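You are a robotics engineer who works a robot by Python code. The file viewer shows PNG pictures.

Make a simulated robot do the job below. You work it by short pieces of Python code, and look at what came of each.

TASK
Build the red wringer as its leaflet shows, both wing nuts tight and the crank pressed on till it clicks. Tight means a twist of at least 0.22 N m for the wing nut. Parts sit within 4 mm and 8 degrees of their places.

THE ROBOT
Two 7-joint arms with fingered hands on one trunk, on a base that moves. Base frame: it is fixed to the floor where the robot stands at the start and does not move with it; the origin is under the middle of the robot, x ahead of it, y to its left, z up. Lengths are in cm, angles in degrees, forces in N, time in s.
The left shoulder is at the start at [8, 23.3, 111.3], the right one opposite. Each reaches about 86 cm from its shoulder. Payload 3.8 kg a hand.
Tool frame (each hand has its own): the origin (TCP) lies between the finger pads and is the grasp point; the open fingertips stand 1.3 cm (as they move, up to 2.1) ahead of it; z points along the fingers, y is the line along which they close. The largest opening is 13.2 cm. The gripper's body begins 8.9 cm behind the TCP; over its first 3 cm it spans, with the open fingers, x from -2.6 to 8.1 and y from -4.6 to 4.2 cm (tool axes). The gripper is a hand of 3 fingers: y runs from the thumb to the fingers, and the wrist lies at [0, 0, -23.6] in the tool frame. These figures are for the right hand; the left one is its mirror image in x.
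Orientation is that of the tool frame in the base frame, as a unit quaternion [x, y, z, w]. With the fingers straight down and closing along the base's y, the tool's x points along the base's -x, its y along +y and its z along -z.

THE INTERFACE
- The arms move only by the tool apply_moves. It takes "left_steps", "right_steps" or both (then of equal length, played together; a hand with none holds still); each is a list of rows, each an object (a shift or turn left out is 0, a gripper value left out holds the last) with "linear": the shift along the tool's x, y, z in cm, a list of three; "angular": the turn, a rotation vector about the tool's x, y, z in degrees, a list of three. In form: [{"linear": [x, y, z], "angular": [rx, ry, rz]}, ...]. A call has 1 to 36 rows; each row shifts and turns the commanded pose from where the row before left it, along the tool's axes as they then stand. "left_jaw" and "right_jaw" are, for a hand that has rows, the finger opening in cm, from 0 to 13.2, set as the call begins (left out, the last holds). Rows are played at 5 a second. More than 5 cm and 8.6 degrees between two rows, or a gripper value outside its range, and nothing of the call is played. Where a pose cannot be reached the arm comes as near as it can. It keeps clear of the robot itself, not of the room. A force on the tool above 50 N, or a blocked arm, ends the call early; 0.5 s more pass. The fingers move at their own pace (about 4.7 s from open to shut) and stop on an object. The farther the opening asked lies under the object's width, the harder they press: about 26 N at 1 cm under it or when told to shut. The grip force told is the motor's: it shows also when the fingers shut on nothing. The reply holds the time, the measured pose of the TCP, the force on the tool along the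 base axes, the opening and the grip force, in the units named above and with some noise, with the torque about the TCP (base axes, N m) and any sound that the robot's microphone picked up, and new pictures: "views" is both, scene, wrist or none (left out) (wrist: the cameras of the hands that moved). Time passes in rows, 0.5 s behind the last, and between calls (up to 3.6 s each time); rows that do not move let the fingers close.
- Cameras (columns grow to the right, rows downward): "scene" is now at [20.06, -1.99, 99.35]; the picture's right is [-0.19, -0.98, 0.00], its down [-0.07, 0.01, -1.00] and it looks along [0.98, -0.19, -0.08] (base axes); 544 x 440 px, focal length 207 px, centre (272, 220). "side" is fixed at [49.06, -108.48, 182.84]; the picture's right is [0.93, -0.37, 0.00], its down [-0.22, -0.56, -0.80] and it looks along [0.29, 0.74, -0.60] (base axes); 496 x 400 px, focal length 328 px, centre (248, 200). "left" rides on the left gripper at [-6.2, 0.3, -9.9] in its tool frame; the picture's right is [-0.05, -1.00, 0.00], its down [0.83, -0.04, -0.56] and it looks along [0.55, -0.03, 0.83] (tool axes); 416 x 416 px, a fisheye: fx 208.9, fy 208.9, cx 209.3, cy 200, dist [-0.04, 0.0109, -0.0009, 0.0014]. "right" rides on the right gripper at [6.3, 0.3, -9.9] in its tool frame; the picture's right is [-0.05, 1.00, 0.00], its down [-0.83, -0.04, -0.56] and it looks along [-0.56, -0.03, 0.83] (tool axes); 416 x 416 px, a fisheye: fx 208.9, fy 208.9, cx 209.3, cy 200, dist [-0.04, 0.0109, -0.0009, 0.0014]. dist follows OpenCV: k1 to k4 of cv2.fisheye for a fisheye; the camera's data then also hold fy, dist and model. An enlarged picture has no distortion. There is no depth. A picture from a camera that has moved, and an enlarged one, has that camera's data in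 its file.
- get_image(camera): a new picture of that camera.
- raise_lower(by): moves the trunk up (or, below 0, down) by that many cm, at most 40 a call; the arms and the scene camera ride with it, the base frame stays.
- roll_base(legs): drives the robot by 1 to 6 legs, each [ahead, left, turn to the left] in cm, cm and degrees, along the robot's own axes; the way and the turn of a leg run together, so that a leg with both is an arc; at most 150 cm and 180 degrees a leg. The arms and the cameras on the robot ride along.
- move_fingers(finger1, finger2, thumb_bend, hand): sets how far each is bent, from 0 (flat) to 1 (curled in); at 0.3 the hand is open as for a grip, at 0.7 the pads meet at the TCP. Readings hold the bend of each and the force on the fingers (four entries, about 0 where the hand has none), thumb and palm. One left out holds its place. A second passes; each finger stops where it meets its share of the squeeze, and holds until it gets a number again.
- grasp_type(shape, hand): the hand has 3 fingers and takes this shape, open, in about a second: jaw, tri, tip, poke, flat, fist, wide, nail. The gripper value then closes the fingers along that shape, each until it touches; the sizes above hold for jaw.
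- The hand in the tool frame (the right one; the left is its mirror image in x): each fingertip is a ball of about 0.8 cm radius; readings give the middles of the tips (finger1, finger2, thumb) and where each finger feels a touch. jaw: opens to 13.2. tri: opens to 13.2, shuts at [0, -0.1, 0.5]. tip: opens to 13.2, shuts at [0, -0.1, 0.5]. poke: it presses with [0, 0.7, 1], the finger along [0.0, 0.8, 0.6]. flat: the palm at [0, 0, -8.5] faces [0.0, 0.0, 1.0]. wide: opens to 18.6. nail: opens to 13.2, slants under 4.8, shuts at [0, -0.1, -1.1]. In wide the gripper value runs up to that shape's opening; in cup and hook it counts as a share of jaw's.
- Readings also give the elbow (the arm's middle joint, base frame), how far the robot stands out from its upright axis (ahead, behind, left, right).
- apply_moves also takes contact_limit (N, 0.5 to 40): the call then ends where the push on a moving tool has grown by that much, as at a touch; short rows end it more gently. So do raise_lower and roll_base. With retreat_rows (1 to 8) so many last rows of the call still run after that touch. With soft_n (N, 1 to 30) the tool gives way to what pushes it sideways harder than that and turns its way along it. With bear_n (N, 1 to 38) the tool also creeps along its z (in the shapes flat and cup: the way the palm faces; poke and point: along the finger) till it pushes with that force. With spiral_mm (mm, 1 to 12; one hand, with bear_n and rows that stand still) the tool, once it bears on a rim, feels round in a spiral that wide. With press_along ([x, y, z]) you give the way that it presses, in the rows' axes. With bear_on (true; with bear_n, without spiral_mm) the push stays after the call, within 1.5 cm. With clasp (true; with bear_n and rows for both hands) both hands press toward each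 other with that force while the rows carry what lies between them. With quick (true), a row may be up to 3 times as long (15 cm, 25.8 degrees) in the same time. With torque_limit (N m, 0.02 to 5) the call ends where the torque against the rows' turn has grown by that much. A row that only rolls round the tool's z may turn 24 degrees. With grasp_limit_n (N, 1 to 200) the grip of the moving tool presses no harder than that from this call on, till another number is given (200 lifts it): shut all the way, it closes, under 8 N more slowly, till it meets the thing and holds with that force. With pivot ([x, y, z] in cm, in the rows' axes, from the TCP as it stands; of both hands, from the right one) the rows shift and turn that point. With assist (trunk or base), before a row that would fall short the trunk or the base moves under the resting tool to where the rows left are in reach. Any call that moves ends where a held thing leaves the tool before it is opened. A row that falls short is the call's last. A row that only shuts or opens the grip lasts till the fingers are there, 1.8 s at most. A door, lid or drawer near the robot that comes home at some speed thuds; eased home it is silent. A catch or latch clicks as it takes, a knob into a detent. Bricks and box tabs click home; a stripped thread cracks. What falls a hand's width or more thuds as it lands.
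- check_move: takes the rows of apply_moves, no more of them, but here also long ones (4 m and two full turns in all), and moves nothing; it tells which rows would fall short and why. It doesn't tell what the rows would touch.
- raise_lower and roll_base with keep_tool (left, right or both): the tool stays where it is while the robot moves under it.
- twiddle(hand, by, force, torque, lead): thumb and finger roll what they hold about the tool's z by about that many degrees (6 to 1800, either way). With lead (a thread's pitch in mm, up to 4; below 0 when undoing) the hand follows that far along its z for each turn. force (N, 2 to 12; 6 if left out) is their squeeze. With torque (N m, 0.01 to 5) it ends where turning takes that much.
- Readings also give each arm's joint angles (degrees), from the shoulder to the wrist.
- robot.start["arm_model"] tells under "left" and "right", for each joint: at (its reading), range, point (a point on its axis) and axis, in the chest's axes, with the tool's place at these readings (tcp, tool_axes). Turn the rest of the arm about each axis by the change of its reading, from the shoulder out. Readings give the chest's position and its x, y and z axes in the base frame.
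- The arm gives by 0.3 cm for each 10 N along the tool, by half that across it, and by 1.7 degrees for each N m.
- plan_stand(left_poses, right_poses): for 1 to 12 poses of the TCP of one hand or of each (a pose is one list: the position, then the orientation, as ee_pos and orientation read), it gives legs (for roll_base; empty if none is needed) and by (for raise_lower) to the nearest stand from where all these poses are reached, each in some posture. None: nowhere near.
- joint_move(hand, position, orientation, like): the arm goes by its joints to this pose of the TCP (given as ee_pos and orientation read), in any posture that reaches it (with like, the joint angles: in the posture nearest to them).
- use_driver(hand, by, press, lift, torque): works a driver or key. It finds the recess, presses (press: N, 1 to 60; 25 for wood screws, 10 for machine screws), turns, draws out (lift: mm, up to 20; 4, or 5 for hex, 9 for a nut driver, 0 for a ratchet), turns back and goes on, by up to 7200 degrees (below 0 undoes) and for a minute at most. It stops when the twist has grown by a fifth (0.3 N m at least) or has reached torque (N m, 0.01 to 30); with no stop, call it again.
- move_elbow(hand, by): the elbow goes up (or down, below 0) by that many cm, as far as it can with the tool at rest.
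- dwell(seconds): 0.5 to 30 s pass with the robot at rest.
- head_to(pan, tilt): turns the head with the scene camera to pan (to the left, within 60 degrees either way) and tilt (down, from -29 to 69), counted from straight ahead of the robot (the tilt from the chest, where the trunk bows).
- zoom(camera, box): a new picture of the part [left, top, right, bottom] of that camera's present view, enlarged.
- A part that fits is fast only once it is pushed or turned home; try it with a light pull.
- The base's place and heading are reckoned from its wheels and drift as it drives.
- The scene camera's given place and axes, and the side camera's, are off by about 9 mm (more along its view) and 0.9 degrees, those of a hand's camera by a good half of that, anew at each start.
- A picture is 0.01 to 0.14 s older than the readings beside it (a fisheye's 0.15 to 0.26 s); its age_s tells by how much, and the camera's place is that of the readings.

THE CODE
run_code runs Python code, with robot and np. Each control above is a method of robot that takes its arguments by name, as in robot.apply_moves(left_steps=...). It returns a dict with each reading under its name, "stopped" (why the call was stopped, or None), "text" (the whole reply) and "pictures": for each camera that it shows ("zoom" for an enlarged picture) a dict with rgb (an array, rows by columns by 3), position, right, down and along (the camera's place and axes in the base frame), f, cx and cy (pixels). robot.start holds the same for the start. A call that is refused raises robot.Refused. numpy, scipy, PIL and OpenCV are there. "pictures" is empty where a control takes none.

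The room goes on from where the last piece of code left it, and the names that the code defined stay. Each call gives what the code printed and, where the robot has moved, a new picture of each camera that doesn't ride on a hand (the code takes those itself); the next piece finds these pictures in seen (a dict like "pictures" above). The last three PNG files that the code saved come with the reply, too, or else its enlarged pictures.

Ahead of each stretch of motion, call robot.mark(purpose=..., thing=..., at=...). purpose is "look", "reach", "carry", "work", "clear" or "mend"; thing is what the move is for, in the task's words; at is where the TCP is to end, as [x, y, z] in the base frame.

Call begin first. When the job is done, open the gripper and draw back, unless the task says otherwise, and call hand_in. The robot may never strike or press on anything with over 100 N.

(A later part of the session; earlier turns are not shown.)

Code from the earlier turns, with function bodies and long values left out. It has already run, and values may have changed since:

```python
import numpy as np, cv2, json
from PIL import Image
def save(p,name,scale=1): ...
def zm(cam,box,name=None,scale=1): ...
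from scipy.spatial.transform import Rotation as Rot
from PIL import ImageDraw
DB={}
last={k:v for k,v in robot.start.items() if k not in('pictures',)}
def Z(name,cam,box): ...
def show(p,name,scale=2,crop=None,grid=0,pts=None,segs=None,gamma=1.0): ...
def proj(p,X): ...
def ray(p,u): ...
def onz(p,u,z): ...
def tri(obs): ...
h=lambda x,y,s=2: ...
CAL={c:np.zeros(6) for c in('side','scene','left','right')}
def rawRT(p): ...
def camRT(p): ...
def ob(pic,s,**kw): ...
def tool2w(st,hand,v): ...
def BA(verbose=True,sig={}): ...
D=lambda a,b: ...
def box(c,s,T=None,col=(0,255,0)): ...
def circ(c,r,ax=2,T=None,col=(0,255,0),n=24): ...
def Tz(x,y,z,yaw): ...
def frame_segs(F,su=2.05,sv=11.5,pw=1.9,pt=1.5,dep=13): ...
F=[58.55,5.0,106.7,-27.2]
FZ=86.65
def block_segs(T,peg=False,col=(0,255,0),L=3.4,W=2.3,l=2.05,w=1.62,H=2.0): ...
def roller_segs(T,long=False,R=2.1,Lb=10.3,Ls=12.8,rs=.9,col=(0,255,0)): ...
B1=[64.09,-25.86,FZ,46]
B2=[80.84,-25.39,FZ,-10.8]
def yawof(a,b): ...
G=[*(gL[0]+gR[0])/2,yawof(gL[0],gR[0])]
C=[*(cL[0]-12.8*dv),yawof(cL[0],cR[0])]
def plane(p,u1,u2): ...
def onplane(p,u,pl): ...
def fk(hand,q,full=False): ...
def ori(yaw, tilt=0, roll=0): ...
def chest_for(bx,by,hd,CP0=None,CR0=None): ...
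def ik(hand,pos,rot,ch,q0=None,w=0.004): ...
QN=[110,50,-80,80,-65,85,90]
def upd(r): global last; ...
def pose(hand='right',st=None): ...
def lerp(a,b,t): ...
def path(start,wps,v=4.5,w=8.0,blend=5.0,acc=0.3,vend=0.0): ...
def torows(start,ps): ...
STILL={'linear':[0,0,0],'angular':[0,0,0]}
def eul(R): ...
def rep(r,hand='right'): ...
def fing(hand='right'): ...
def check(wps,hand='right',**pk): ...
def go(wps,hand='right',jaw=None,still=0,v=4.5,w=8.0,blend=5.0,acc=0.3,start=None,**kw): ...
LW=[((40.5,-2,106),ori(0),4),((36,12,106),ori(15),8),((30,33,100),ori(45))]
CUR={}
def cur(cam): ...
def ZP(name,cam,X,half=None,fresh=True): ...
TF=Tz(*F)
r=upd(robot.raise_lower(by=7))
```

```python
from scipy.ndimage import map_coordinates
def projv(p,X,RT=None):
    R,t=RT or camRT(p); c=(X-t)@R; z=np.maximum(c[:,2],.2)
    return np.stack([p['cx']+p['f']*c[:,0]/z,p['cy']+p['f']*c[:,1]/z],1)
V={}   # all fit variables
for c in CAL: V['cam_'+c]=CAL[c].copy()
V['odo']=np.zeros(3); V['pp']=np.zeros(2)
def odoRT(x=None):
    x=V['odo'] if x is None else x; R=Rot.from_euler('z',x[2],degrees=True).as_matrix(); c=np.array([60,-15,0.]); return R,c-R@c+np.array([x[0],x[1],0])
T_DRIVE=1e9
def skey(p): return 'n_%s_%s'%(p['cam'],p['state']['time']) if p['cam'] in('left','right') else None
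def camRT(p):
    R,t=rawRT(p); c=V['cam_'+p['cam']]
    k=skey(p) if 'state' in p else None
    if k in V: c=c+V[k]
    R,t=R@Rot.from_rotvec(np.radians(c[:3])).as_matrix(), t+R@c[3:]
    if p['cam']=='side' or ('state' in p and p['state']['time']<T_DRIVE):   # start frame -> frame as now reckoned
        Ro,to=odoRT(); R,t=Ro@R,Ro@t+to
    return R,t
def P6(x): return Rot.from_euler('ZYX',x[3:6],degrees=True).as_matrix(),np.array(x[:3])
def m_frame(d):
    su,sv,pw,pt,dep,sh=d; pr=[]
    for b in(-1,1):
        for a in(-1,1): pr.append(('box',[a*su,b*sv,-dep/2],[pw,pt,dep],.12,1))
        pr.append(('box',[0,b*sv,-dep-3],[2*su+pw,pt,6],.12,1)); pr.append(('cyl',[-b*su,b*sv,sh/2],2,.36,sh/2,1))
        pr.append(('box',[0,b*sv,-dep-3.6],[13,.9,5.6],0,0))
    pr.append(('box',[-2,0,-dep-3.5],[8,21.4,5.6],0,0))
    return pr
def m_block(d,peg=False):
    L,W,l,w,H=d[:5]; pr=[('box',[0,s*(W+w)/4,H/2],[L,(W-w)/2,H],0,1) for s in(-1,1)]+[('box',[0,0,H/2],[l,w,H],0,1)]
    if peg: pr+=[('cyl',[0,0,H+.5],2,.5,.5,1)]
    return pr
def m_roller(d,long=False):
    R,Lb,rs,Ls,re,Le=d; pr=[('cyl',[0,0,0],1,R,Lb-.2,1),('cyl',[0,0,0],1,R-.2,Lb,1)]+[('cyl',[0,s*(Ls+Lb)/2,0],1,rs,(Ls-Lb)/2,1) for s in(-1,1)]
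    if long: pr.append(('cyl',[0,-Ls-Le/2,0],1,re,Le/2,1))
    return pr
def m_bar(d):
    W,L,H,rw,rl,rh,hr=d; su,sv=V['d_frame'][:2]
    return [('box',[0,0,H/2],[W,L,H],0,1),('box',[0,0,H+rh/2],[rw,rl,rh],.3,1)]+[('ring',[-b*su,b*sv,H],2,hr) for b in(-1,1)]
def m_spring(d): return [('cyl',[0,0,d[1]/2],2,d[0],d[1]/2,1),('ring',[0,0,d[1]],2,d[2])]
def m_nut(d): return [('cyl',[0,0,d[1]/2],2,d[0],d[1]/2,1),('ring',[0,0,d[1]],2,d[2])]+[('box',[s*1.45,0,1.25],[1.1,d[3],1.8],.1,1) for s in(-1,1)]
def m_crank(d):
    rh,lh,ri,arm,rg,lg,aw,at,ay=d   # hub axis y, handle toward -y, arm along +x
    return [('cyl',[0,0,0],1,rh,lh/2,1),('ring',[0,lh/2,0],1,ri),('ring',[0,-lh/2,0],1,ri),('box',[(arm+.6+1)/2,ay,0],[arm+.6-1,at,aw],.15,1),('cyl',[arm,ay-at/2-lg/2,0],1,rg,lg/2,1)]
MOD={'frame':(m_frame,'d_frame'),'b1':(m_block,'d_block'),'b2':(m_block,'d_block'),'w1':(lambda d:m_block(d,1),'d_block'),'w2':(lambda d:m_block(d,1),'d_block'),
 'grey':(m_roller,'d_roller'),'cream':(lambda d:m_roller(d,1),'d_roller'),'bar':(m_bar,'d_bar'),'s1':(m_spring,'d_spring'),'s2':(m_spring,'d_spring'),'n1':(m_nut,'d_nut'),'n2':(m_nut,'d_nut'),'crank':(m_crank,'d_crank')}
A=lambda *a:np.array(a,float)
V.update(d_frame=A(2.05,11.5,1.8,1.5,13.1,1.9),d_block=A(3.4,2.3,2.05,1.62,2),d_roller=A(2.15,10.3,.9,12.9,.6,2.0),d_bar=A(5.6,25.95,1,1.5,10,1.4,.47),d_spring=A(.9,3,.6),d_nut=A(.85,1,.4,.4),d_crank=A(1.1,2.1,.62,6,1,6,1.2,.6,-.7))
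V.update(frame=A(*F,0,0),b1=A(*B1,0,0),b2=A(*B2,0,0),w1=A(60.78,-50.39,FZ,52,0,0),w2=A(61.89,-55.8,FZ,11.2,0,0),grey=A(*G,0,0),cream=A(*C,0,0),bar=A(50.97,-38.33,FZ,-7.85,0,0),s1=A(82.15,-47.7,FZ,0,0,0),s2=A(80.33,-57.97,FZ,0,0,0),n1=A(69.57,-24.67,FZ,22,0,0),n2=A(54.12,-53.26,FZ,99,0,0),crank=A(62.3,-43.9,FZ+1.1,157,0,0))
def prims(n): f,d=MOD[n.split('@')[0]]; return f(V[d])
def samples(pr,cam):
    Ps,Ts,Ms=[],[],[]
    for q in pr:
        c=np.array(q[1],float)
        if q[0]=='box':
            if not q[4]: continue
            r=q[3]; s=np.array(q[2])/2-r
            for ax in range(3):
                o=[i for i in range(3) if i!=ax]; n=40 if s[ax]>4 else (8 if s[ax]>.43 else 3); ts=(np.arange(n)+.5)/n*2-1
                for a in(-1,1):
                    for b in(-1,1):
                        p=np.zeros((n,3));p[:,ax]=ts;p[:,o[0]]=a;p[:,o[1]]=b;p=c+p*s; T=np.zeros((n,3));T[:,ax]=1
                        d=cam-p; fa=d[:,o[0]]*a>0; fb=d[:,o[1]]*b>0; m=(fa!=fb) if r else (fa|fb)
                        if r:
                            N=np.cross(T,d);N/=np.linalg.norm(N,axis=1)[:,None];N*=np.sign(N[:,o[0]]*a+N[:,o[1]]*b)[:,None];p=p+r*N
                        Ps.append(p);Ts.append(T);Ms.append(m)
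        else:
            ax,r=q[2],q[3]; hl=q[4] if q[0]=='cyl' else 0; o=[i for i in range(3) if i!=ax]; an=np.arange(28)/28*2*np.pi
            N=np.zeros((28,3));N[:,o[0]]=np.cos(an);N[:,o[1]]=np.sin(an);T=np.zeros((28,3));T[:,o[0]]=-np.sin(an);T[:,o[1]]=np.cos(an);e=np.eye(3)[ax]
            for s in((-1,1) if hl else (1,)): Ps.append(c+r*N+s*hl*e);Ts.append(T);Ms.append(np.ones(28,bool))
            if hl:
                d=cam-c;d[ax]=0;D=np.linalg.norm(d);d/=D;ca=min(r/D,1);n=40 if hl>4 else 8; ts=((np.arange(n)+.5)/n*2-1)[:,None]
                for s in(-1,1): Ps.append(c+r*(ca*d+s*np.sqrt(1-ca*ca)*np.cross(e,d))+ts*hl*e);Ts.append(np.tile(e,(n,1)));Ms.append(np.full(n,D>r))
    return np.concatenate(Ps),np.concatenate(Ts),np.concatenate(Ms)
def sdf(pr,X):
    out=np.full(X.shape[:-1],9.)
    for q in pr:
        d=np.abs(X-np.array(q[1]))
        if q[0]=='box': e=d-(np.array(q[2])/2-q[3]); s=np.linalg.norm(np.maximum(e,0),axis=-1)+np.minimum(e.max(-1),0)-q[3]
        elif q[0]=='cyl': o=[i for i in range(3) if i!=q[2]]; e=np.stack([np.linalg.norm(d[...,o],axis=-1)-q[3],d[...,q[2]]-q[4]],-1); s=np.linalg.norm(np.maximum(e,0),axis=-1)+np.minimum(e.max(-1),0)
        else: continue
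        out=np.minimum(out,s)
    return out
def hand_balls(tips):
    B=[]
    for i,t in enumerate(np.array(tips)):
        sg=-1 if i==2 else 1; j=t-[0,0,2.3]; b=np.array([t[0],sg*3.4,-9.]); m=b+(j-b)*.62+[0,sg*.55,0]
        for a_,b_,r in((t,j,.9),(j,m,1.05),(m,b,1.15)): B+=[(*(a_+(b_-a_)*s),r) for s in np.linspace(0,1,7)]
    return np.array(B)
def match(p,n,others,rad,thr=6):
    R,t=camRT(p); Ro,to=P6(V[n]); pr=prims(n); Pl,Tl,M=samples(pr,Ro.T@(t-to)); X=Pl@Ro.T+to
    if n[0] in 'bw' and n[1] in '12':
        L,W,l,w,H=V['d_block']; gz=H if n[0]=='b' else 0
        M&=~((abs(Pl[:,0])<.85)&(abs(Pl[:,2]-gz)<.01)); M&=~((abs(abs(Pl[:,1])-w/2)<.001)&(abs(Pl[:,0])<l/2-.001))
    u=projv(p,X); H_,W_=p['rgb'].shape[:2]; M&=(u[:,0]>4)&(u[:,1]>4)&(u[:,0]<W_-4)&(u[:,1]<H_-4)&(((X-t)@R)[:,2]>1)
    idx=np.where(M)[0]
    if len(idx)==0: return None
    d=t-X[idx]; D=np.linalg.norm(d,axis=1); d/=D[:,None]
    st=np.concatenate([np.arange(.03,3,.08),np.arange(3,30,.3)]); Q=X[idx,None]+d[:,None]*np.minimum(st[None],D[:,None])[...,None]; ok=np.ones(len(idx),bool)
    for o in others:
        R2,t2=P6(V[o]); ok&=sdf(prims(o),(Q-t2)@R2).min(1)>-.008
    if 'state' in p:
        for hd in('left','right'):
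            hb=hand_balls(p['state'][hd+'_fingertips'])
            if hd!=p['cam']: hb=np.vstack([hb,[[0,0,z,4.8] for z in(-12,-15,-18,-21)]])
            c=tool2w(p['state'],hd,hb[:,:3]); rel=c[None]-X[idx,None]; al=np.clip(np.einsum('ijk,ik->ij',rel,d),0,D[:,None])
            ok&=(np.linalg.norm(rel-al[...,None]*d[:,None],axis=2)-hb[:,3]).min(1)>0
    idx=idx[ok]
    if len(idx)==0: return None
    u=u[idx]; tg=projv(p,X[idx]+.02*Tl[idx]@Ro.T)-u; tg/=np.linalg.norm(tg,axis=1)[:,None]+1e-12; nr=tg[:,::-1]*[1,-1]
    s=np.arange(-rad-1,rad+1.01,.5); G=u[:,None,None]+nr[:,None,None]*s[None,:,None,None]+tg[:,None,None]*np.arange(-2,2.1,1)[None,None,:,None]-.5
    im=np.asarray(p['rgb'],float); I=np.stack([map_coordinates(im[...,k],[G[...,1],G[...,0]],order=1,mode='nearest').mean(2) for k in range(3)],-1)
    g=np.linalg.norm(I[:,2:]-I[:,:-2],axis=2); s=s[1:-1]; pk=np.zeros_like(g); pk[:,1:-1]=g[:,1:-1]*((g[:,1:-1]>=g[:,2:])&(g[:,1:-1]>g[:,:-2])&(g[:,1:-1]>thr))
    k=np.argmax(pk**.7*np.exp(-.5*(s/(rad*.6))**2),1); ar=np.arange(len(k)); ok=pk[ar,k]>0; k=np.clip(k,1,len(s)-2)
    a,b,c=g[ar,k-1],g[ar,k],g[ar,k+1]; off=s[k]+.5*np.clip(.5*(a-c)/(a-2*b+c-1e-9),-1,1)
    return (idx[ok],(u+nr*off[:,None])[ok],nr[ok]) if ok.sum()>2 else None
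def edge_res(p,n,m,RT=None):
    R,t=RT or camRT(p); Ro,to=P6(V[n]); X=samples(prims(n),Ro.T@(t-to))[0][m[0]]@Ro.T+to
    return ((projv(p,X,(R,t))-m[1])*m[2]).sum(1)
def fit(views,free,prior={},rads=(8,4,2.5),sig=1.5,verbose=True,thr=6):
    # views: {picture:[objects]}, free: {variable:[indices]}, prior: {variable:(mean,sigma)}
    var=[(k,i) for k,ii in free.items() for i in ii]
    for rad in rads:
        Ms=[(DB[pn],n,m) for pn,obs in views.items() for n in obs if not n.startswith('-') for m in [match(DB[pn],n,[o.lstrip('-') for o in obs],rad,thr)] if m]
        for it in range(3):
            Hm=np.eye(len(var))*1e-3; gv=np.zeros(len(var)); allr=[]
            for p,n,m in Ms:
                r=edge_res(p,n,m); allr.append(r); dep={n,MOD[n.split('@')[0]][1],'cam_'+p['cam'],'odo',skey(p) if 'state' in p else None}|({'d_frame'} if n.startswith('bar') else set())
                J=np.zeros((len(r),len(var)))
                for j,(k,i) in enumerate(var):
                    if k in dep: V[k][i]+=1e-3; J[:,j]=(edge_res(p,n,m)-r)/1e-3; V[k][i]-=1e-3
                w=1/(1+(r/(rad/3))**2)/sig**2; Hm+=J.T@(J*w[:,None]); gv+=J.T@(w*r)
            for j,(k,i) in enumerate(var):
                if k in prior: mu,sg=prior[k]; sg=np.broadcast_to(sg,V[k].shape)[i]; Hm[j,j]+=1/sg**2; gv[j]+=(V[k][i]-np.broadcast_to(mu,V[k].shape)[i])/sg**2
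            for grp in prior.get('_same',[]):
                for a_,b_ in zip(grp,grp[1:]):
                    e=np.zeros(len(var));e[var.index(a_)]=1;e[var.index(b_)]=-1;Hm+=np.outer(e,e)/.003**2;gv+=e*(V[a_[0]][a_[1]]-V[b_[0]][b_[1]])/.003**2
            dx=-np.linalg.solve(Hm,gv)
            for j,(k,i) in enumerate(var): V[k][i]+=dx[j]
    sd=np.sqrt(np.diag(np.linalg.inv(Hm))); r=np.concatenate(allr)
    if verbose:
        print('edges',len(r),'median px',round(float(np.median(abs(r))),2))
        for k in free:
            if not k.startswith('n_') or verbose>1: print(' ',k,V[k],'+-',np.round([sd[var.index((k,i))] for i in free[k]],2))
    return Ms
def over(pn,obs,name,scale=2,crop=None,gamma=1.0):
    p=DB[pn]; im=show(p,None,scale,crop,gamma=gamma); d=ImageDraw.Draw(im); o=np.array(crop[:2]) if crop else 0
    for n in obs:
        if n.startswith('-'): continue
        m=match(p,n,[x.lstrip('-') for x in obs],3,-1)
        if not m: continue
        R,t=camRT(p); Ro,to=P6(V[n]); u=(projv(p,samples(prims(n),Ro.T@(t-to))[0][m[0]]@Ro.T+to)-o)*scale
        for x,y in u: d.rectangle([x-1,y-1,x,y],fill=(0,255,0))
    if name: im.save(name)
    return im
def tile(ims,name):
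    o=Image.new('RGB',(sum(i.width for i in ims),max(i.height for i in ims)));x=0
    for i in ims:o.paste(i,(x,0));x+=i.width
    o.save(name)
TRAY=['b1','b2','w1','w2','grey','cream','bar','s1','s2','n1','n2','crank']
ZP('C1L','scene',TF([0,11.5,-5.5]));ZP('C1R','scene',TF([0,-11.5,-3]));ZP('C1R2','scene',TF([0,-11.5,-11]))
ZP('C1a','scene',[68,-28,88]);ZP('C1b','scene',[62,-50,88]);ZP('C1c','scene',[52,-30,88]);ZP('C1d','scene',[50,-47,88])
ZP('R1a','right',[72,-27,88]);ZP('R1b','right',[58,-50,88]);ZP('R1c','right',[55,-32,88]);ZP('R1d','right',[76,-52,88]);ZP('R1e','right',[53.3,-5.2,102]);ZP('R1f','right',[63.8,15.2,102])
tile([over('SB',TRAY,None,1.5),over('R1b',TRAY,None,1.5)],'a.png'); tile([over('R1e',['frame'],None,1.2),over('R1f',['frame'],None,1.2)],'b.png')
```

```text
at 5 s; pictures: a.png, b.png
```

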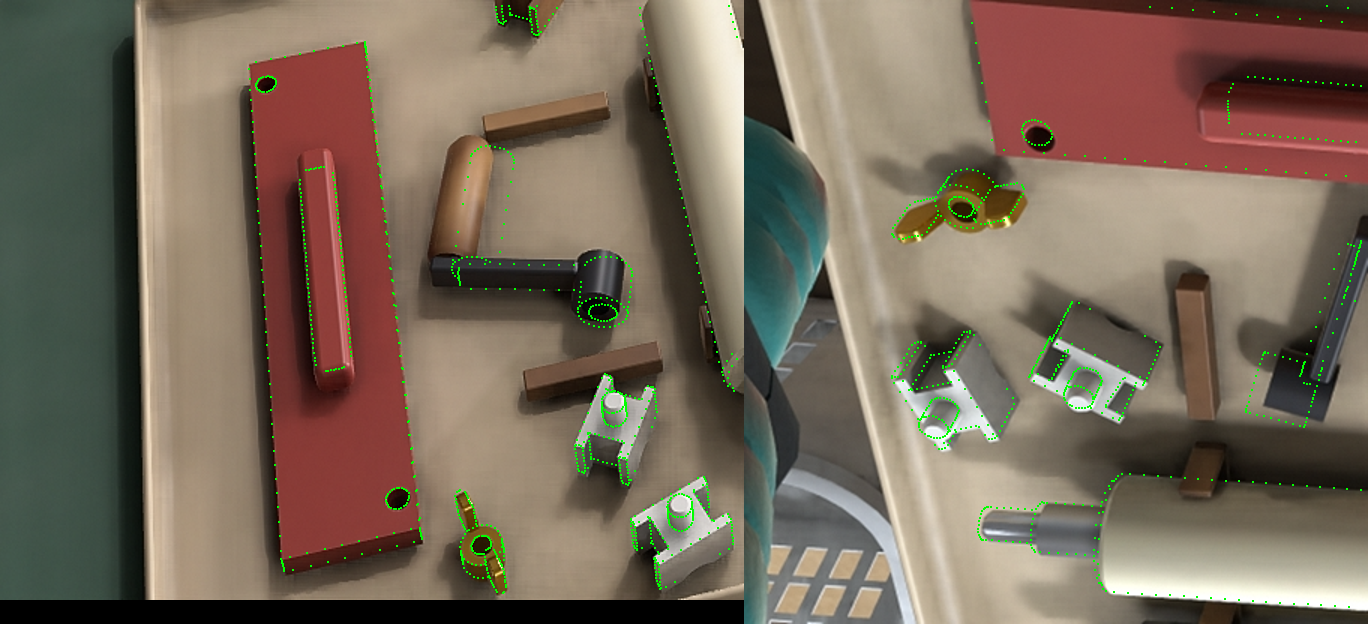

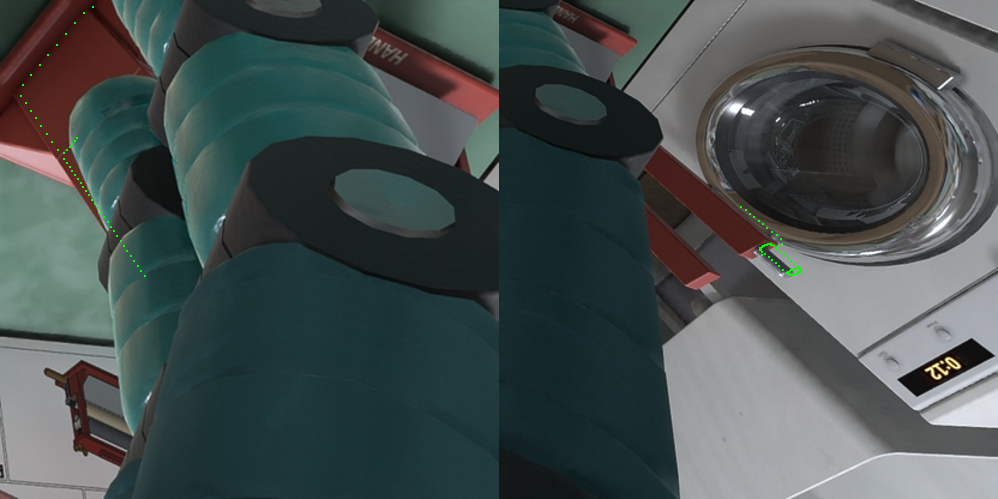

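```python
def m_frame(d):
    su,sv,pw,pt,dep,sh=d; pr=[]
    for b in(-1,1):
        for a in(-1,1): pr.append(('box',[a*su,b*sv,-dep/2],[pw,pt,dep],.12,1))
        pr.append(('box',[0,b*sv,-dep-3],[2*su+pw,pt,6],.12,0)); pr.append(('cyl',[-b*su,b*sv,sh/2],2,.36,sh/2,1))
    return pr
MOD['frame']=(m_frame,'d_frame')
V['d_crank'][3]=6.9; V['d_crank'][8]=-.6; V['crank'][:4]=[62.35,-43.2,FZ+1.1,157]; V['d_bar'][4]=11.4; V['d_bar'][3]=1.6; V['d_bar'][5]=1.5
for n in('S1','S2','S3'): DB[n]['state']=DB['SF']['state']
def skey(p): return 'n_%s_%s'%(p['cam'],p['state']['time']) if p['cam']!='side' else None
VIEWS={pn:list(TRAY) for pn in['S1','S2','S3','SB','RA','RB','RC','CT1','CT2','CT3','C1a','C1b','C1c','C1d','R1a','R1b','R1c','R1d']}
VIEWS.update({pn:['frame'] for pn in['SF','CF1','CF2','C0L','C0R','S0L','S0R','C1L','C1R','C1R2','LF3']})
CAM0={c:V['cam_'+c].copy() for c in CAL}
def gfit(views,rads=(5,3,2),dims=True,extra={},xprior={},verbose=True):
    objs=sorted({o for v in views.values() for o in v if o[0]!='-'})
    free={o:([0,1,2] if o[0]=='s' else [0,1,2,3]) for o in objs}; prior={}
    if 'crank' in free: free['crank']=range(6)
    for c in{DB[p]['cam'] for p in views}: free['cam_'+c]=range(6); prior['cam_'+c]=(CAM0[c],.2)
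    for p in views:
        k=skey(DB[p])
        if k: V.setdefault(k,np.zeros(6)); free[k]=range(6); prior[k]=(0,[.1,.1,.1,.07,.07,.07] if DB[p]['cam']!='scene' else .03)
    if dims:
        for o in objs: k=MOD[o.split('@')[0]][1]; free[k]=range(len(V[k])); prior[k]=(V[k].copy(),.2)
    prior['_same']=[[(o,2) for o in objs if o in('b1','b2','w1','w2','bar','s1','s2','n1','n2')]]
    free.update(extra); prior.update(xprior)
    return fit(views,free,prior,rads,verbose=verbose)
import time; t0=time.time()
fit({k:['crank','-bar','-w1'] for k in['SB','S2','S1','RB','R1b','R1c','C1b']},{'crank':range(6),'d_crank':range(9)},{'d_crank':(V['d_crank'].copy(),.2)},(10,6,3))
gfit(VIEWS,(6,4,2.5),verbose=2); print(time.time()-t0)
tile([over('SB',TRAY,None,1.5,(250,60,496,400)),over('C1b',TRAY,None,1.5)],'a.png')
```

```text
edges 712 median px 0.57
  crank [ 62.131 -43.276  87.572 156.4     0.525  -0.7  ] +- [0.01 0.01 0.01 0.15 0.22 0.3 ]
  d_crank [ 1.089  2.187  1.065  6.828  1.046  6.217  1.363  0.131 -0.809] +- [0.01 0.01 0.02 0.02 0.01 0.03 0.04 0.02 0.01]
edges 14543 median px 0.19
  b1 [ 63.987 -25.998  86.622  45.685   0.      0.   ] +- [0.13 0.13 0.14 0.2 ]
  b2 [ 80.698 -25.538  86.622 -10.915   0.      0.   ] +- [0.14 0.15 0.14 0.24]
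  bar [ 50.935 -38.42   86.623  -7.897   0.      0.   ] +- [0.12 0.12 0.14 0.09]
  crank [ 62.042 -43.371  87.716 156.573   0.338  -0.147] +- [0.13 0.13 0.14 0.16 0.14 0.18]
  cream [ 69.051 -41.028  89.193  -7.877   0.      0.   ] +- [0.13 0.13 0.14 0.09]
  frame [ 58.518   4.785 106.837 -27.334   0.      0.   ] +- [0.15 0.15 0.13 0.09]
  grey [ 76.915 -42.182  89.185  -7.889   0.      0.   ] +- [0.14 0.14 0.14 0.1 ]
  n1 [ 69.466 -24.814  86.624  25.919   0.      0.   ] +- [0.14 0.14 0.14 0.31]
  n2 [ 54.064 -53.329  86.626  97.266   0.      0.   ] +- [0.12 0.12 0.14 0.21]
  s1 [ 82.101 -47.683  86.626   0.      0.      0.   ] +- [0.14 0.14 0.14]
  s2 [ 80.258 -57.936  86.625   0.      0.      0.   ] +- [0.14 0.14 0.14]
  w1 [ 60.678 -50.472  86.625  51.777   0.      0.   ] +- [0.13 0.13 0.14 0.19]
  w2 [ 61.781 -55.851  86.625  11.35    0.      0.   ] +- [0.13 0.13 0.14 0.19]
  cam_scene [-0.363  0.458 -0.25  -0.049  0.588  0.818] +- [0.03 0.09 0.02 0.14 0.13 0.14]
  cam_side [ 0.117 -0.291  0.386 -0.255 -0.045  0.021] +- [0.03 0.07 0.06 0.15 0.13 0.16]
  cam_right [ 0.048 -0.092 -0.148  0.068  0.195 -0.502] +- [0.07 0.09 0.1  0.12 0.13 0.12]
  n_right_0.0 [ 0.063  0.033  0.019 -0.074  0.13   0.146] +- [0.07 0.07 0.07 0.05 0.05 0.05]
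  n_scene_0.0 [ 0.011  0.001 -0.006  0.007 -0.011 -0.002] +- [0.02 0.02 0.02 0.02 0.02 0.02]
  n_scene_4.5 [-0.011 -0.     0.007 -0.004  0.008  0.004] +- [0.02 0.02 0.02 0.02 0.02 0.02]
  n_right_4.5 [-0.069 -0.047 -0.009  0.07  -0.137 -0.17 ] +- [0.07 0.07 0.07 0.05 0.05 0.05]
  d_block [3.395 2.323 2.012 1.498 2.189] +- [0.01 0.01 0.01 0.01 0.01]
  d_bar [ 5.568 25.915  1.198  1.555 11.824  1.56   0.47 ] +- [0.01 0.04 0.01 0.01 0.02 0.01 0.  ]
  d_crank [ 1.088  2.196  1.083  6.777  1.075  6.237  1.342  0.158 -0.836] +- [0.01 0.01 0.01 0.02 0.01 0.02 0.03 0.02 0.01]
  d_roller [ 2.193 10.171  0.968 12.762  0.57   2.041] +- [0.   0.02 0.   0.02 0.01 0.02]
  d_frame [ 2.044 11.471  1.95   1.4   13.151  1.856] +- [0.   0.02 0.01 0.01 0.02 0.01]
  d_nut [0.841 1.189 0.411 0.505] +- [0.   0.01 0.01 0.01]
  d_spring [0.835 2.93  0.651] +- [0.01 0.01 0.01]
45.28927803039551
at 5 s; pictures: a.png
```

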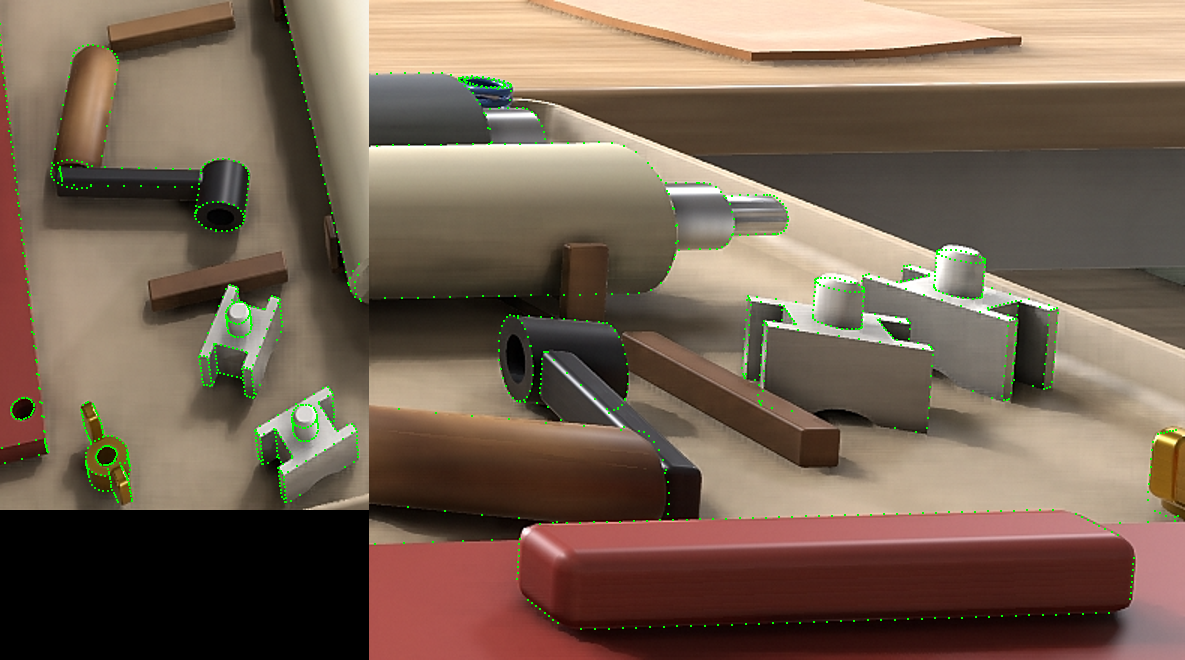

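```python
CR=np.array(last['chest axes']).T; CP=np.array(last['chest position'])
PO={'b1':((64.1,-25.9,89),ori(46,37)),'LhiF':((63.8,15.2,111),ori(153,37)),'LloF':((63.8,15.2,96),ori(153,37)),'Lhi':((63.8,15.2,111),ori(-27,37)),'b2':((80.8,-25.6,89.5),ori(-11,0,15)),
'RhiF':((53.3,-5.2,111),ori(153,37)),'RloF':((53.3,-5.2,96),ori(153,37)),'grey+':((77,-42,89.5),ori(82,0,0)),'rollhi+':((58.5,5,112),ori(63,0,0)),
'w2':((61.9,-55.7,89),ori(11)),'Lv':((63.8,15.2,112),ori(153)),'Rv':((53.3,-5.2,104),ori(153)),
's1':((82.2,-47.6,90.2),ori(-8,0)),'s2':((80.3,-57.9,90.2),ori(-8,0)),'s2t':((80.3,-57.9,90.2),ori(-8,20)),'bar':((51,-38.3,89.5),ori(82)),'n2':((54.1,-53.3,88.5),ori(90)),'Lst':((62,16.1,112),ori(60))}
for st in[(20,0,8),(23,-6,8)]:
    ch=chest_for(*st); print(st)
    for k,(p,o) in PO.items():
        best=min((ik('right',p,o,ch,QN[:6]+[j]) for j in(100,-100)),key=lambda a:a[1])
        q,e,el=best; print(f'{k:8s}',np.round(q).astype(int),round(e,2),np.round(el))
show(Z('tmp','side',[0,100,300,400]),'a.png',2); p=cur('right'); show(p,'b.png',1.6)
```

```text
(20, 0, 8)
b1       [   2   90   -9  127 -102   39   92] 0.0 [ 33. -55. 116.]
LhiF     [120  23 -95  46 -25  95  -8] 0.01 [ 57. -14. 129.]
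LloF     [105  20 -92  51 -37  84 -11] 0.0 [ 59. -15. 120.]
Lhi      [ 140   14  -97   80  -80   91 -147] 0.0 [ 50.  -7. 137.]
b2       [ 87  70 -87  73 -66  65 124] 0.0 [ 53. -43. 120.]
RhiF     [115  68 -88 107 -32  83   2] 0.0 [ 53. -38. 131.]
RloF     [ 95  63 -86 110 -48  72   0] 0.0 [ 55. -39. 122.]
grey+    [ 83  81 -86  72 -77  74  24] 0.0 [ 49. -47. 121.]
rollhi+  [132  44 -90  99 -56  83 112] 0.0 [ 54. -24. 138.]
w2       [ 54 108 -72  90 -70  62  80] 0.0 [ 35. -53. 126.]
Lv       [133  23 -94  67 -54  87  11] 0.0 [ 53. -13. 136.]
Rv       [120  61 -87 128 -68  77  33] 0.0 [ 54. -35. 133.]
s1       [ 85  68 -88  39 -71  79  93] 0.0 [ 53. -42. 119.]
s2       [ 81  63 -87  12 -67  82  70] 0.94 [ 54. -41. 116.]
s2t      [ 66  88 -72  60 -75  55  92] 0.0 [ 44. -51. 119.]
bar      [ 28 121 -45 135 -84  50  50] 0.01 [ 32. -52. 132.]
n2       [ 51 120 -78 109 -71  51   5] 0.0 [ 30. -53. 130.]
Lst      [134  23 -93  69 -53  86 107] 0.0 [ 53. -12. 136.]
(23, -6, 8)
b1       [   7   72   -7  137 -118   60  102] 0.01 [ 35. -59. 106.]
LhiF     [121  13 -93  39 -25  94  -4] 0.01 [ 58. -15. 128.]
LloF     [106  11 -90  45 -38  83  -7] 0.0 [ 60. -16. 119.]
Lhi      [ 142    2  -95   65  -77   94 -149] 0.01 [ 49.  -8. 135.]
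b2       [ 92  69 -92  85 -69  59 137] 0.0 [ 56. -48. 122.]
RhiF     [115  60 -83 109 -33  77  11] 0.0 [ 58. -40. 131.]
RloF     [ 93  54 -81 112 -53  69  12] 0.0 [ 60. -41. 120.]
grey+    [ 83  83 -85  88 -81  73  38] 0.0 [ 51. -54. 122.]
rollhi+  [134  35 -89  93 -55  82 117] 0.0 [ 56. -25. 138.]
w2       [ 53 113 -71 106 -75  59  93] 0.0 [ 36. -59. 127.]
Lv       [135  13 -93  56 -52  88  13] 0.0 [ 54. -13. 135.]
Rv       [123  49 -85 125 -67  76  43] 0.0 [ 59. -34. 134.]
s1       [ 86  77 -88  65 -75  75 111] 0.0 [ 53. -51. 121.]
s2       [ 80  80 -86  54 -72  76  94] 0.0 [ 51. -53. 120.]
s2t      [ 65  95 -73  82 -84  51 110] 0.0 [ 44. -58. 122.]
bar      [ 134  116 -147  144 -101   67   65] 0.47 [ 35. -60. 125.]
n2       [ 53 124 -79 124 -79  49  20] 0.0 [ 32. -58. 131.]
Lst      [136  12 -92  58 -51  88 108] 0.0 [ 54. -13. 135.]
at 5 s; pictures: a.png, b.png
```

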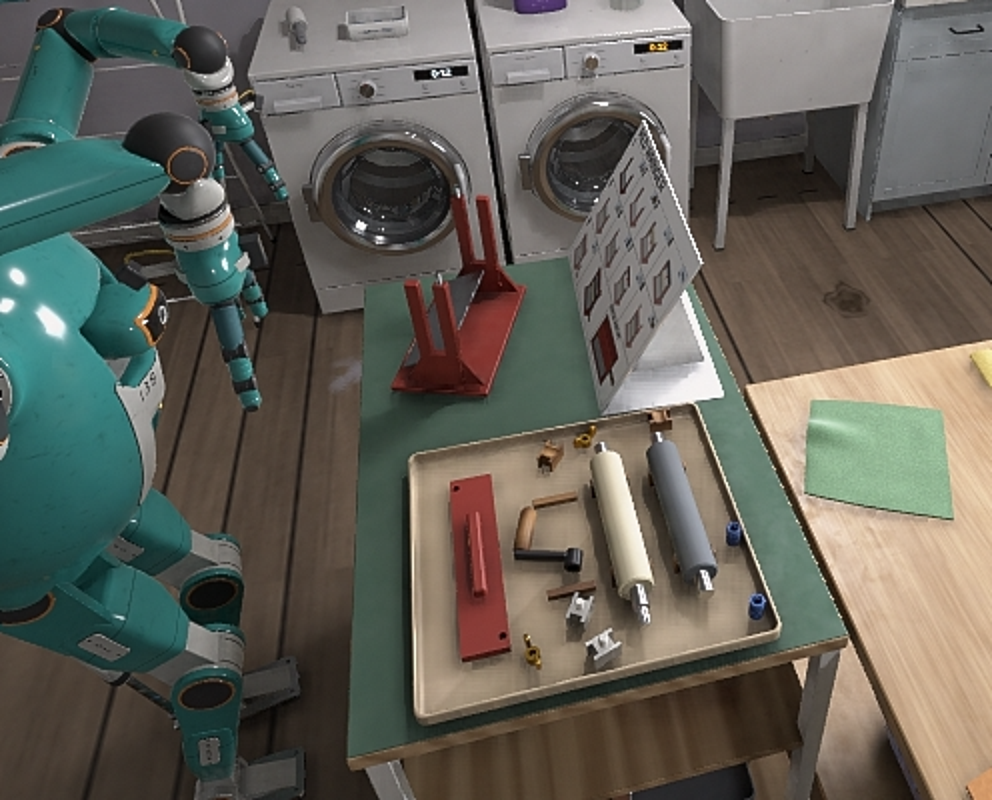

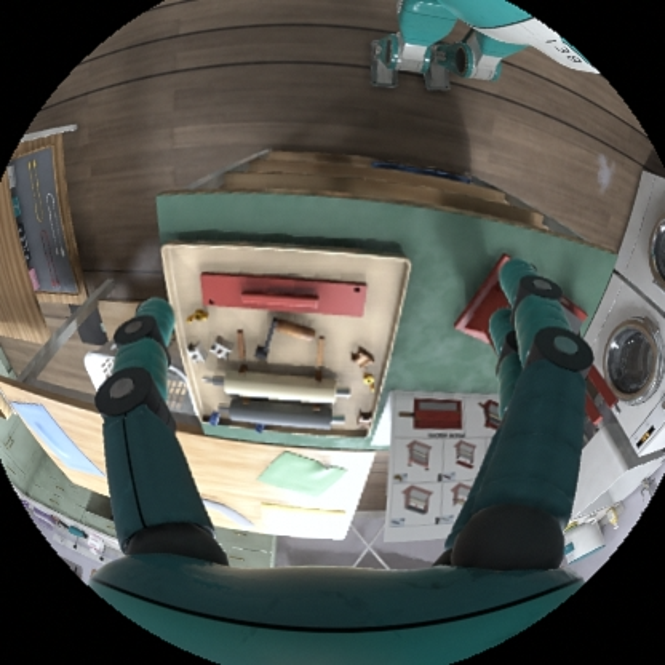

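```python
robot.mark(purpose='reach',thing='brown bearing block',at=[56.9,-24.2,121.1])
T_DRIVE=last['time']+0.01
r=upd(robot.roll_base(legs=[[19,-3.8,11]])); rep(r); print(last['robot x, y, heading'])
robot.mark(purpose='look',thing='wringer frame and tray',at=last['right_ee_pos'])
r=upd(robot.head_to(pan=-24,tilt=20)); rep(r); print(last['robot x, y, heading'],last['chest position'],last['chest axes'],last['left_ee_pos'],r['pictures']['scene']['position'])
```

```text
t=10.2 stop=stopped in leg 1: the robot was blocked (the scanner: something stands in the base's way); the commanded pose is now the measured one pos=[ 48.8  -26.59 121.18] ytr=[ 7.  -0.  -0.1] F=[-0.4, 0.1, 0.0] T=[-0.01, -0.02, 0.0] w=13.19 gf=0.0 q=[ 12 147  18 106 -32  86 117]
   > stops so far: 1
   > stopped in leg 1: the robot was blocked (the scanner: something stands in the base's way); the commanded pose is now the measured one
[12.92, -2.02, 6.9]
t=11.3 stop=None pos=[ 48.8  -26.59 121.18] ytr=[ 7.  -0.  -0.1] F=[0.2, 0.0, 1.0] T=[-0.01, -0.01, 0.0] w=13.19 gf=0.0 q=[ 12 147  18 106 -32  86 117]
   > stops so far: 1
[12.92, -2.02, 6.9] [12.16, -1.7, 117.17] [[0.9741, 0.1189, -0.1924], [-0.1212, 0.9926, 0.0], [0.191, 0.0233, 0.9813]] [38.28, 34.69, 106.87] [ 33.35  -3.47 105.96]
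at 11 s; pictures: scene, side
```

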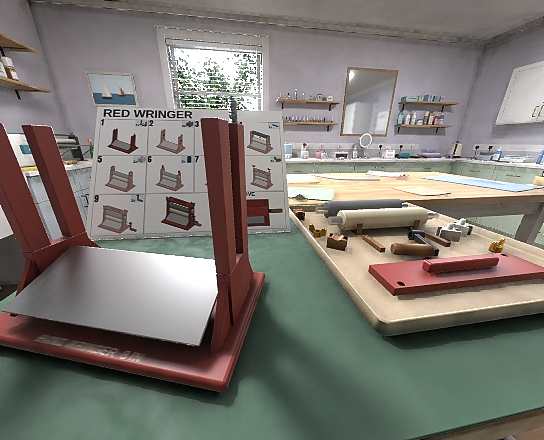

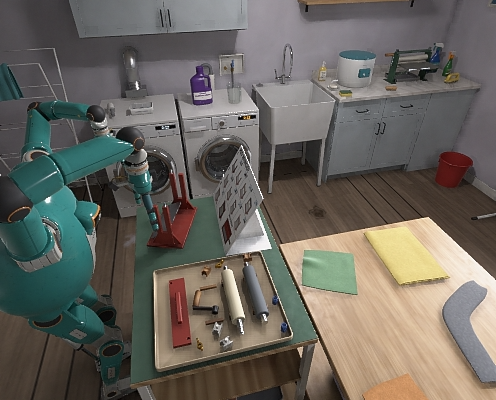

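```python
print(last['stands out'])
for st in[(12.3,-3,27)]:
    ch=chest_for(*st); print(st)
    for k,(p,o) in PO.items():
        best=min((ik('right',p,o,ch,QN[:6]+[j]) for j in(100,-100)),key=lambda a:a[1])
        q,e,el=best; print(f'{k:8s}',np.round(q).astype(int),round(e,2),np.round(el))
tile([show(Z('tmp','side',[40,280,190,400]),None,1.4),show(cur('left'),None,1.35)],'a.png')
```

```text
[37.8, 28.0, 61.7, 48.8]
(12.3, -3, 27)
b1       [  63  120  -94  128 -110    8  111] 0.01 [ 39. -50. 129.]
LhiF     [115  40 -98  44 -27  97  -8] 0.01 [ 56. -13. 128.]
LloF     [ 99  39 -92  49 -38  85 -12] 0.0 [ 58. -14. 120.]
Lhi      [ 134   30 -107   80  -81   92 -148] 0.0 [ 49.  -7. 137.]
b2       [ 76  86 -83  70 -61  64 121] 0.0 [ 53. -41. 121.]
RhiF     [110  86 -87 106 -34  86   4] 0.0 [ 52. -38. 130.]
RloF     [ 87  82 -82 109 -47  72  -2] 0.0 [ 54. -38. 123.]
grey+    [ 66  96 -77  69 -70  71  21] 0.0 [ 49. -46. 122.]
rollhi+  [129  61 -96  98 -59  86 113] 0.0 [ 54. -25. 136.]
w2       [ 39 121 -82  88 -47  49  69] 0.0 [ 39. -49. 131.]
Lv       [ 127   40 -100   66  -56   89   11] 0.0 [ 53. -13. 135.]
Rv       [116  80 -89 127 -70  81  33] 0.0 [ 54. -35. 131.]
s1       [ 72  82 -84  32 -65  79  89] 0.0 [ 54. -40. 118.]
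s2       [ 66  80 -90  11 -52  80  70] 1.45 [ 53. -40. 116.]
s2t      [ 44 102 -71  56 -54  47  85] 0.0 [ 45. -48. 122.]
bar      [ 54 133 -85 135 -82  44  48] 0.01 [ 33. -50. 134.]
n2       [ 38 131 -88 107 -48  37  -8] 0.0 [ 35. -48. 135.]
Lst      [ 128   39 -100   68  -56   88  107] 0.0 [ 53. -12. 135.]
at 11 s; pictures: a.png
```

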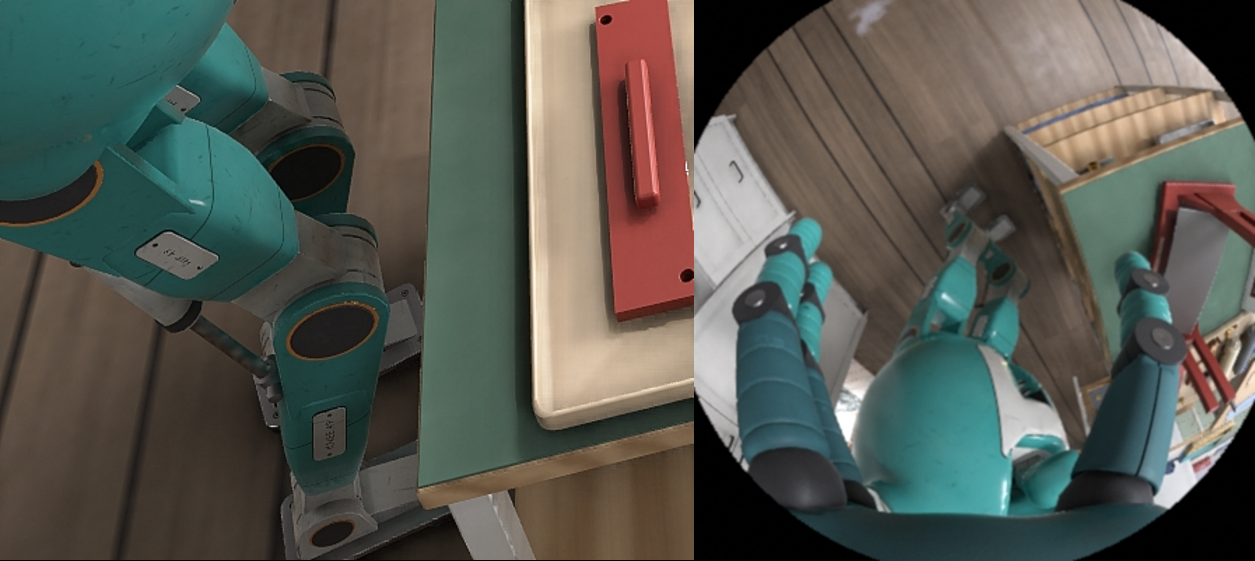

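```python
robot.mark(purpose='reach',thing='brown bearing block',at=[54.3,-14.5,121.1])
r=upd(robot.roll_base(legs=[[-0.7,-0.7,19]])); rep(r); print(last['robot x, y, heading'])
robot.mark(purpose='look',thing='wringer frame and tray',at=last['right_ee_pos'])
r=upd(robot.head_to(pan=-last['robot x, y, heading'][2]-13,tilt=20)); print(last['robot x, y, heading'],last['chest position'],last['chest axes'],last['left_ee_pos'],r['pictures']['scene']['position'])
```

```text
t=13.1 stop=None pos=[ 54.4  -14.31 121.27] ytr=[25.9  0.1 -0.1] F=[0.3, -0.7, -0.2] T=[-0.04, 0.0, 0.04] w=13.19 gf=0.0 q=[ 12 147  18 106 -32  86 117]
   > stops so far: 1
[12.13, -2.9, 25.6]
[12.13, -2.9, 25.6] [11.8, -2.76, 117.07] [[0.8829, 0.4282, -0.1924], [-0.4364, 0.8998, 0.0], [0.1731, 0.084, 0.9813]] [24.51, 40.17, 107.01] [ 32.13  -0.16 105.96]
at 14 s; pictures: scene, side
```

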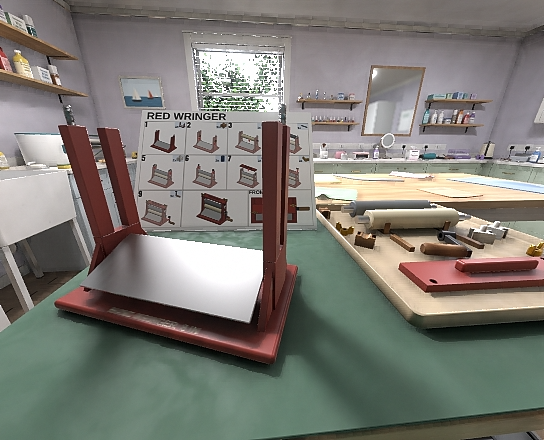

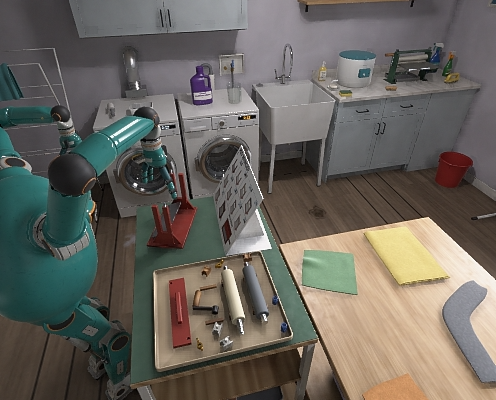

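```python
ZP('C2L','scene',TF([0,11.5,-5.5]),90);ZP('C2R','scene',TF([0,-11.5,-5]),100);ZP('C2a','scene',[68,-28,88]);ZP('C2b','scene',[60,-48,88],60)
ZP('R2a','right',[66,-26,88],45);ZP('R2b','right',[80,-27,88]);ZP('R2c','right',[53.3,-5.2,102],60);ZP('R2d','right',[63.8,15.2,102],45)
tile([over('C2R',['frame'],None,1.2),over('C2a',TRAY,None,1.2)],'a.png'); tile([over('R2a',TRAY,None,1.1),over('R2b',TRAY,None,1.1),show(CUR['right'],None,1.1)],'b.png')
```

```text
at 14 s; pictures: a.png, b.png
```

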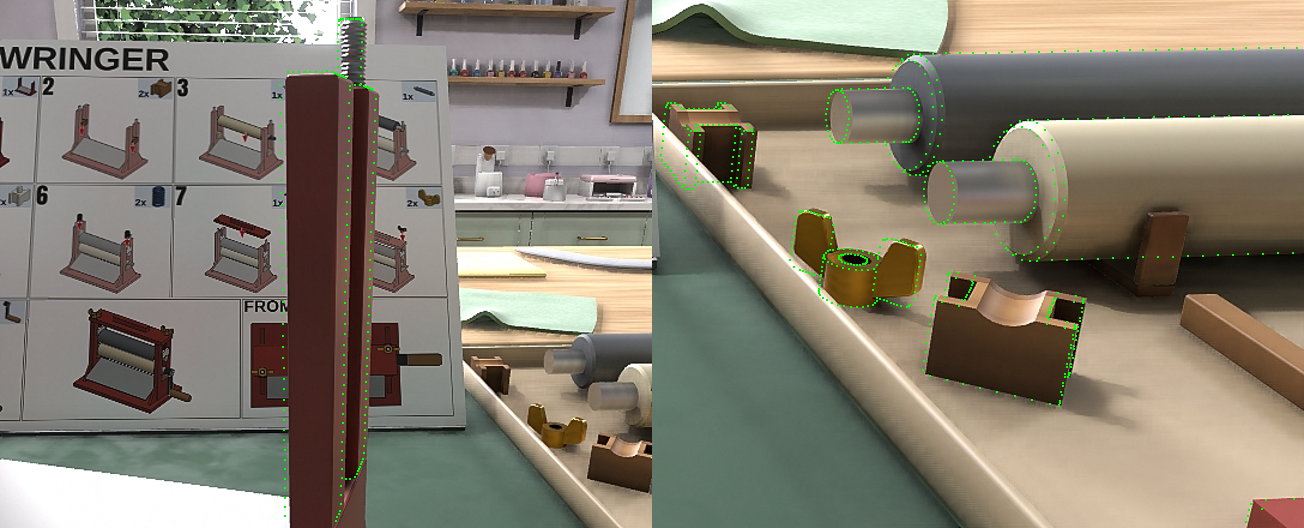

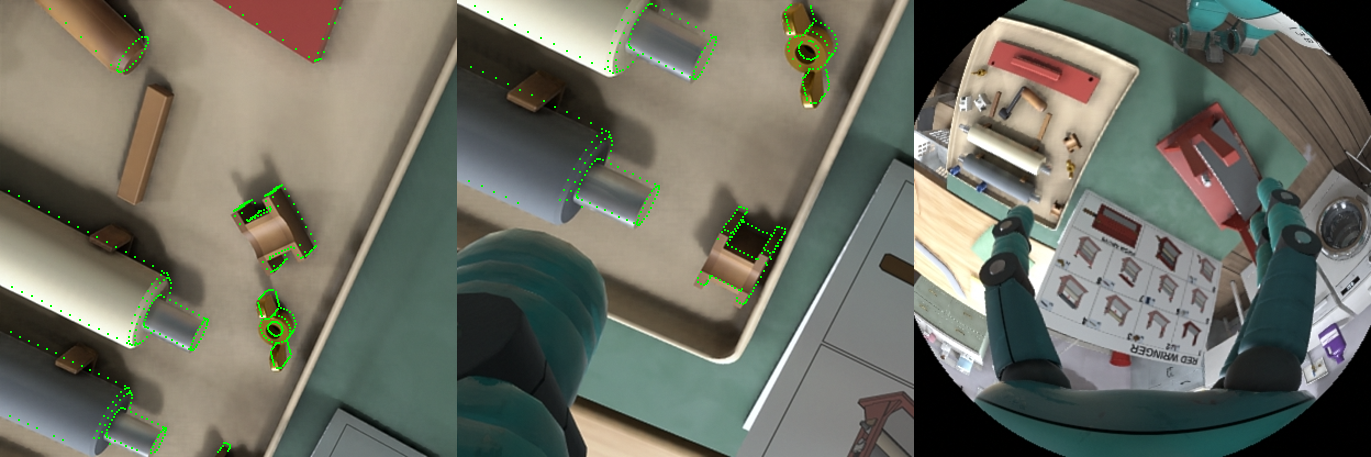

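```python
VIEWS.update({pn:list(TRAY) for pn in['C2a','C2b','R2a','R2b']}); VIEWS.update({pn:['frame'] for pn in['C2L','C2R','R2c']})
V['d_crank'][2]=.6; V['d_crank'][7]=.6; V['d_crank'][8]=-.6; V['d_crank'][6]=1.2
gfit(VIEWS,(7,4,2.5),extra={'odo':range(3)},xprior={'odo':(0,.3)},verbose=2)
tile([over('R2c',['frame'],None,1.5),over('R2b',TRAY,None,3,(180,130,388,338))],'a.png')
```

```text
edges 17570 median px 0.19
  b1 [ 64.018 -26.09   86.557  45.636   0.      0.   ] +- [0.1  0.11 0.13 0.17]
  b2 [ 80.754 -25.661  86.556 -11.1     0.      0.   ] +- [0.1  0.12 0.13 0.19]
  bar [ 50.927 -38.499  86.556  -7.995   0.      0.   ] +- [0.1  0.11 0.13 0.08]
  crank [ 62.042 -43.476  87.653 156.529   0.209  -0.039] +- [0.1  0.11 0.13 0.14 0.12 0.16]
  cream [ 69.062 -41.144  89.134  -7.972   0.      0.   ] +- [0.1  0.11 0.13 0.08]
  frame [ 58.594   4.734 106.802 -27.442   0.      0.   ] +- [0.1  0.12 0.12 0.08]
  grey [ 76.935 -42.313  89.128  -7.982   0.      0.   ] +- [0.11 0.12 0.13 0.08]
  n1 [ 69.504 -24.917  86.557  26.003   0.      0.   ] +- [0.1  0.11 0.13 0.25]
  n2 [ 54.031 -53.426  86.558  97.37    0.      0.   ] +- [0.1  0.11 0.13 0.2 ]
  s1 [ 82.125 -47.808  86.558   0.      0.      0.   ] +- [0.11 0.12 0.13]
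  s2 [ 80.278 -58.057  86.558   0.      0.      0.   ] +- [0.12 0.12 0.13]
  w1 [ 60.661 -50.581  86.558  51.676   0.      0.   ] +- [0.1  0.11 0.13 0.18]
  w2 [ 61.756 -55.967  86.558  11.246   0.      0.   ] +- [0.11 0.11 0.13 0.17]
  cam_scene [-0.347  0.425 -0.25  -0.105  0.649  0.662] +- [0.02 0.07 0.02 0.12 0.12 0.09]
  cam_side [ 0.099 -0.306  0.358 -0.323 -0.105 -0.057] +- [0.03 0.06 0.05 0.14 0.12 0.16]
  cam_right [-0.006 -0.056 -0.171  0.078  0.002 -0.506] +- [0.06 0.07 0.08 0.11 0.1  0.11]
  n_right_0.0 [ 0.074  0.017  0.013 -0.039  0.169  0.115] +- [0.06 0.06 0.06 0.05 0.05 0.04]
  n_scene_0.0 [ 0.006  0.001 -0.001  0.015 -0.006 -0.001] +- [0.02 0.02 0.02 0.02 0.02 0.02]
  n_scene_4.5 [-0.013  0.001  0.009  0.003  0.01   0.006] +- [0.02 0.02 0.02 0.02 0.02 0.02]
  n_right_4.5 [-0.066 -0.065 -0.014  0.107 -0.108 -0.21 ] +- [0.06 0.06 0.06 0.05 0.05 0.04]
  n_scene_14.2 [ 0.007 -0.002 -0.007 -0.016 -0.006 -0.006] +- [0.02 0.03 0.02 0.03 0.02 0.03]
  n_right_14.2 [-0.027  0.043  0.006 -0.07  -0.092  0.071] +- [0.06 0.07 0.06 0.06 0.05 0.05]
  d_block [3.398 2.326 2.013 1.499 2.194] +- [0.01 0.01 0.01 0.01 0.01]
  d_bar [ 5.573 25.935  1.202  1.547 11.859  1.563  0.472] +- [0.01 0.04 0.01 0.01 0.02 0.01 0.  ]
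  d_crank [ 1.089  2.202  0.6    6.789  1.079  6.326  1.448  0.753 -0.539] +- [0.01 0.01 0.01 0.02 0.01 0.02 0.02 0.01 0.01]
  d_roller [ 2.196 10.18   0.969 12.775  0.565  2.047] +- [0.   0.01 0.   0.02 0.01 0.01]
  d_frame [ 2.046 11.484  1.956  1.399 13.167  1.847] +- [0.   0.02 0.01 0.01 0.02 0.01]
  d_nut [0.841 1.197 0.413 0.51 ] +- [0.   0.01 0.   0.01]
  d_spring [0.835 2.918 0.657] +- [0.01 0.01 0.01]
  odo [ 0.142 -0.161 -0.133] +- [0.05 0.04 0.04]
at 14 s; pictures: a.png
```

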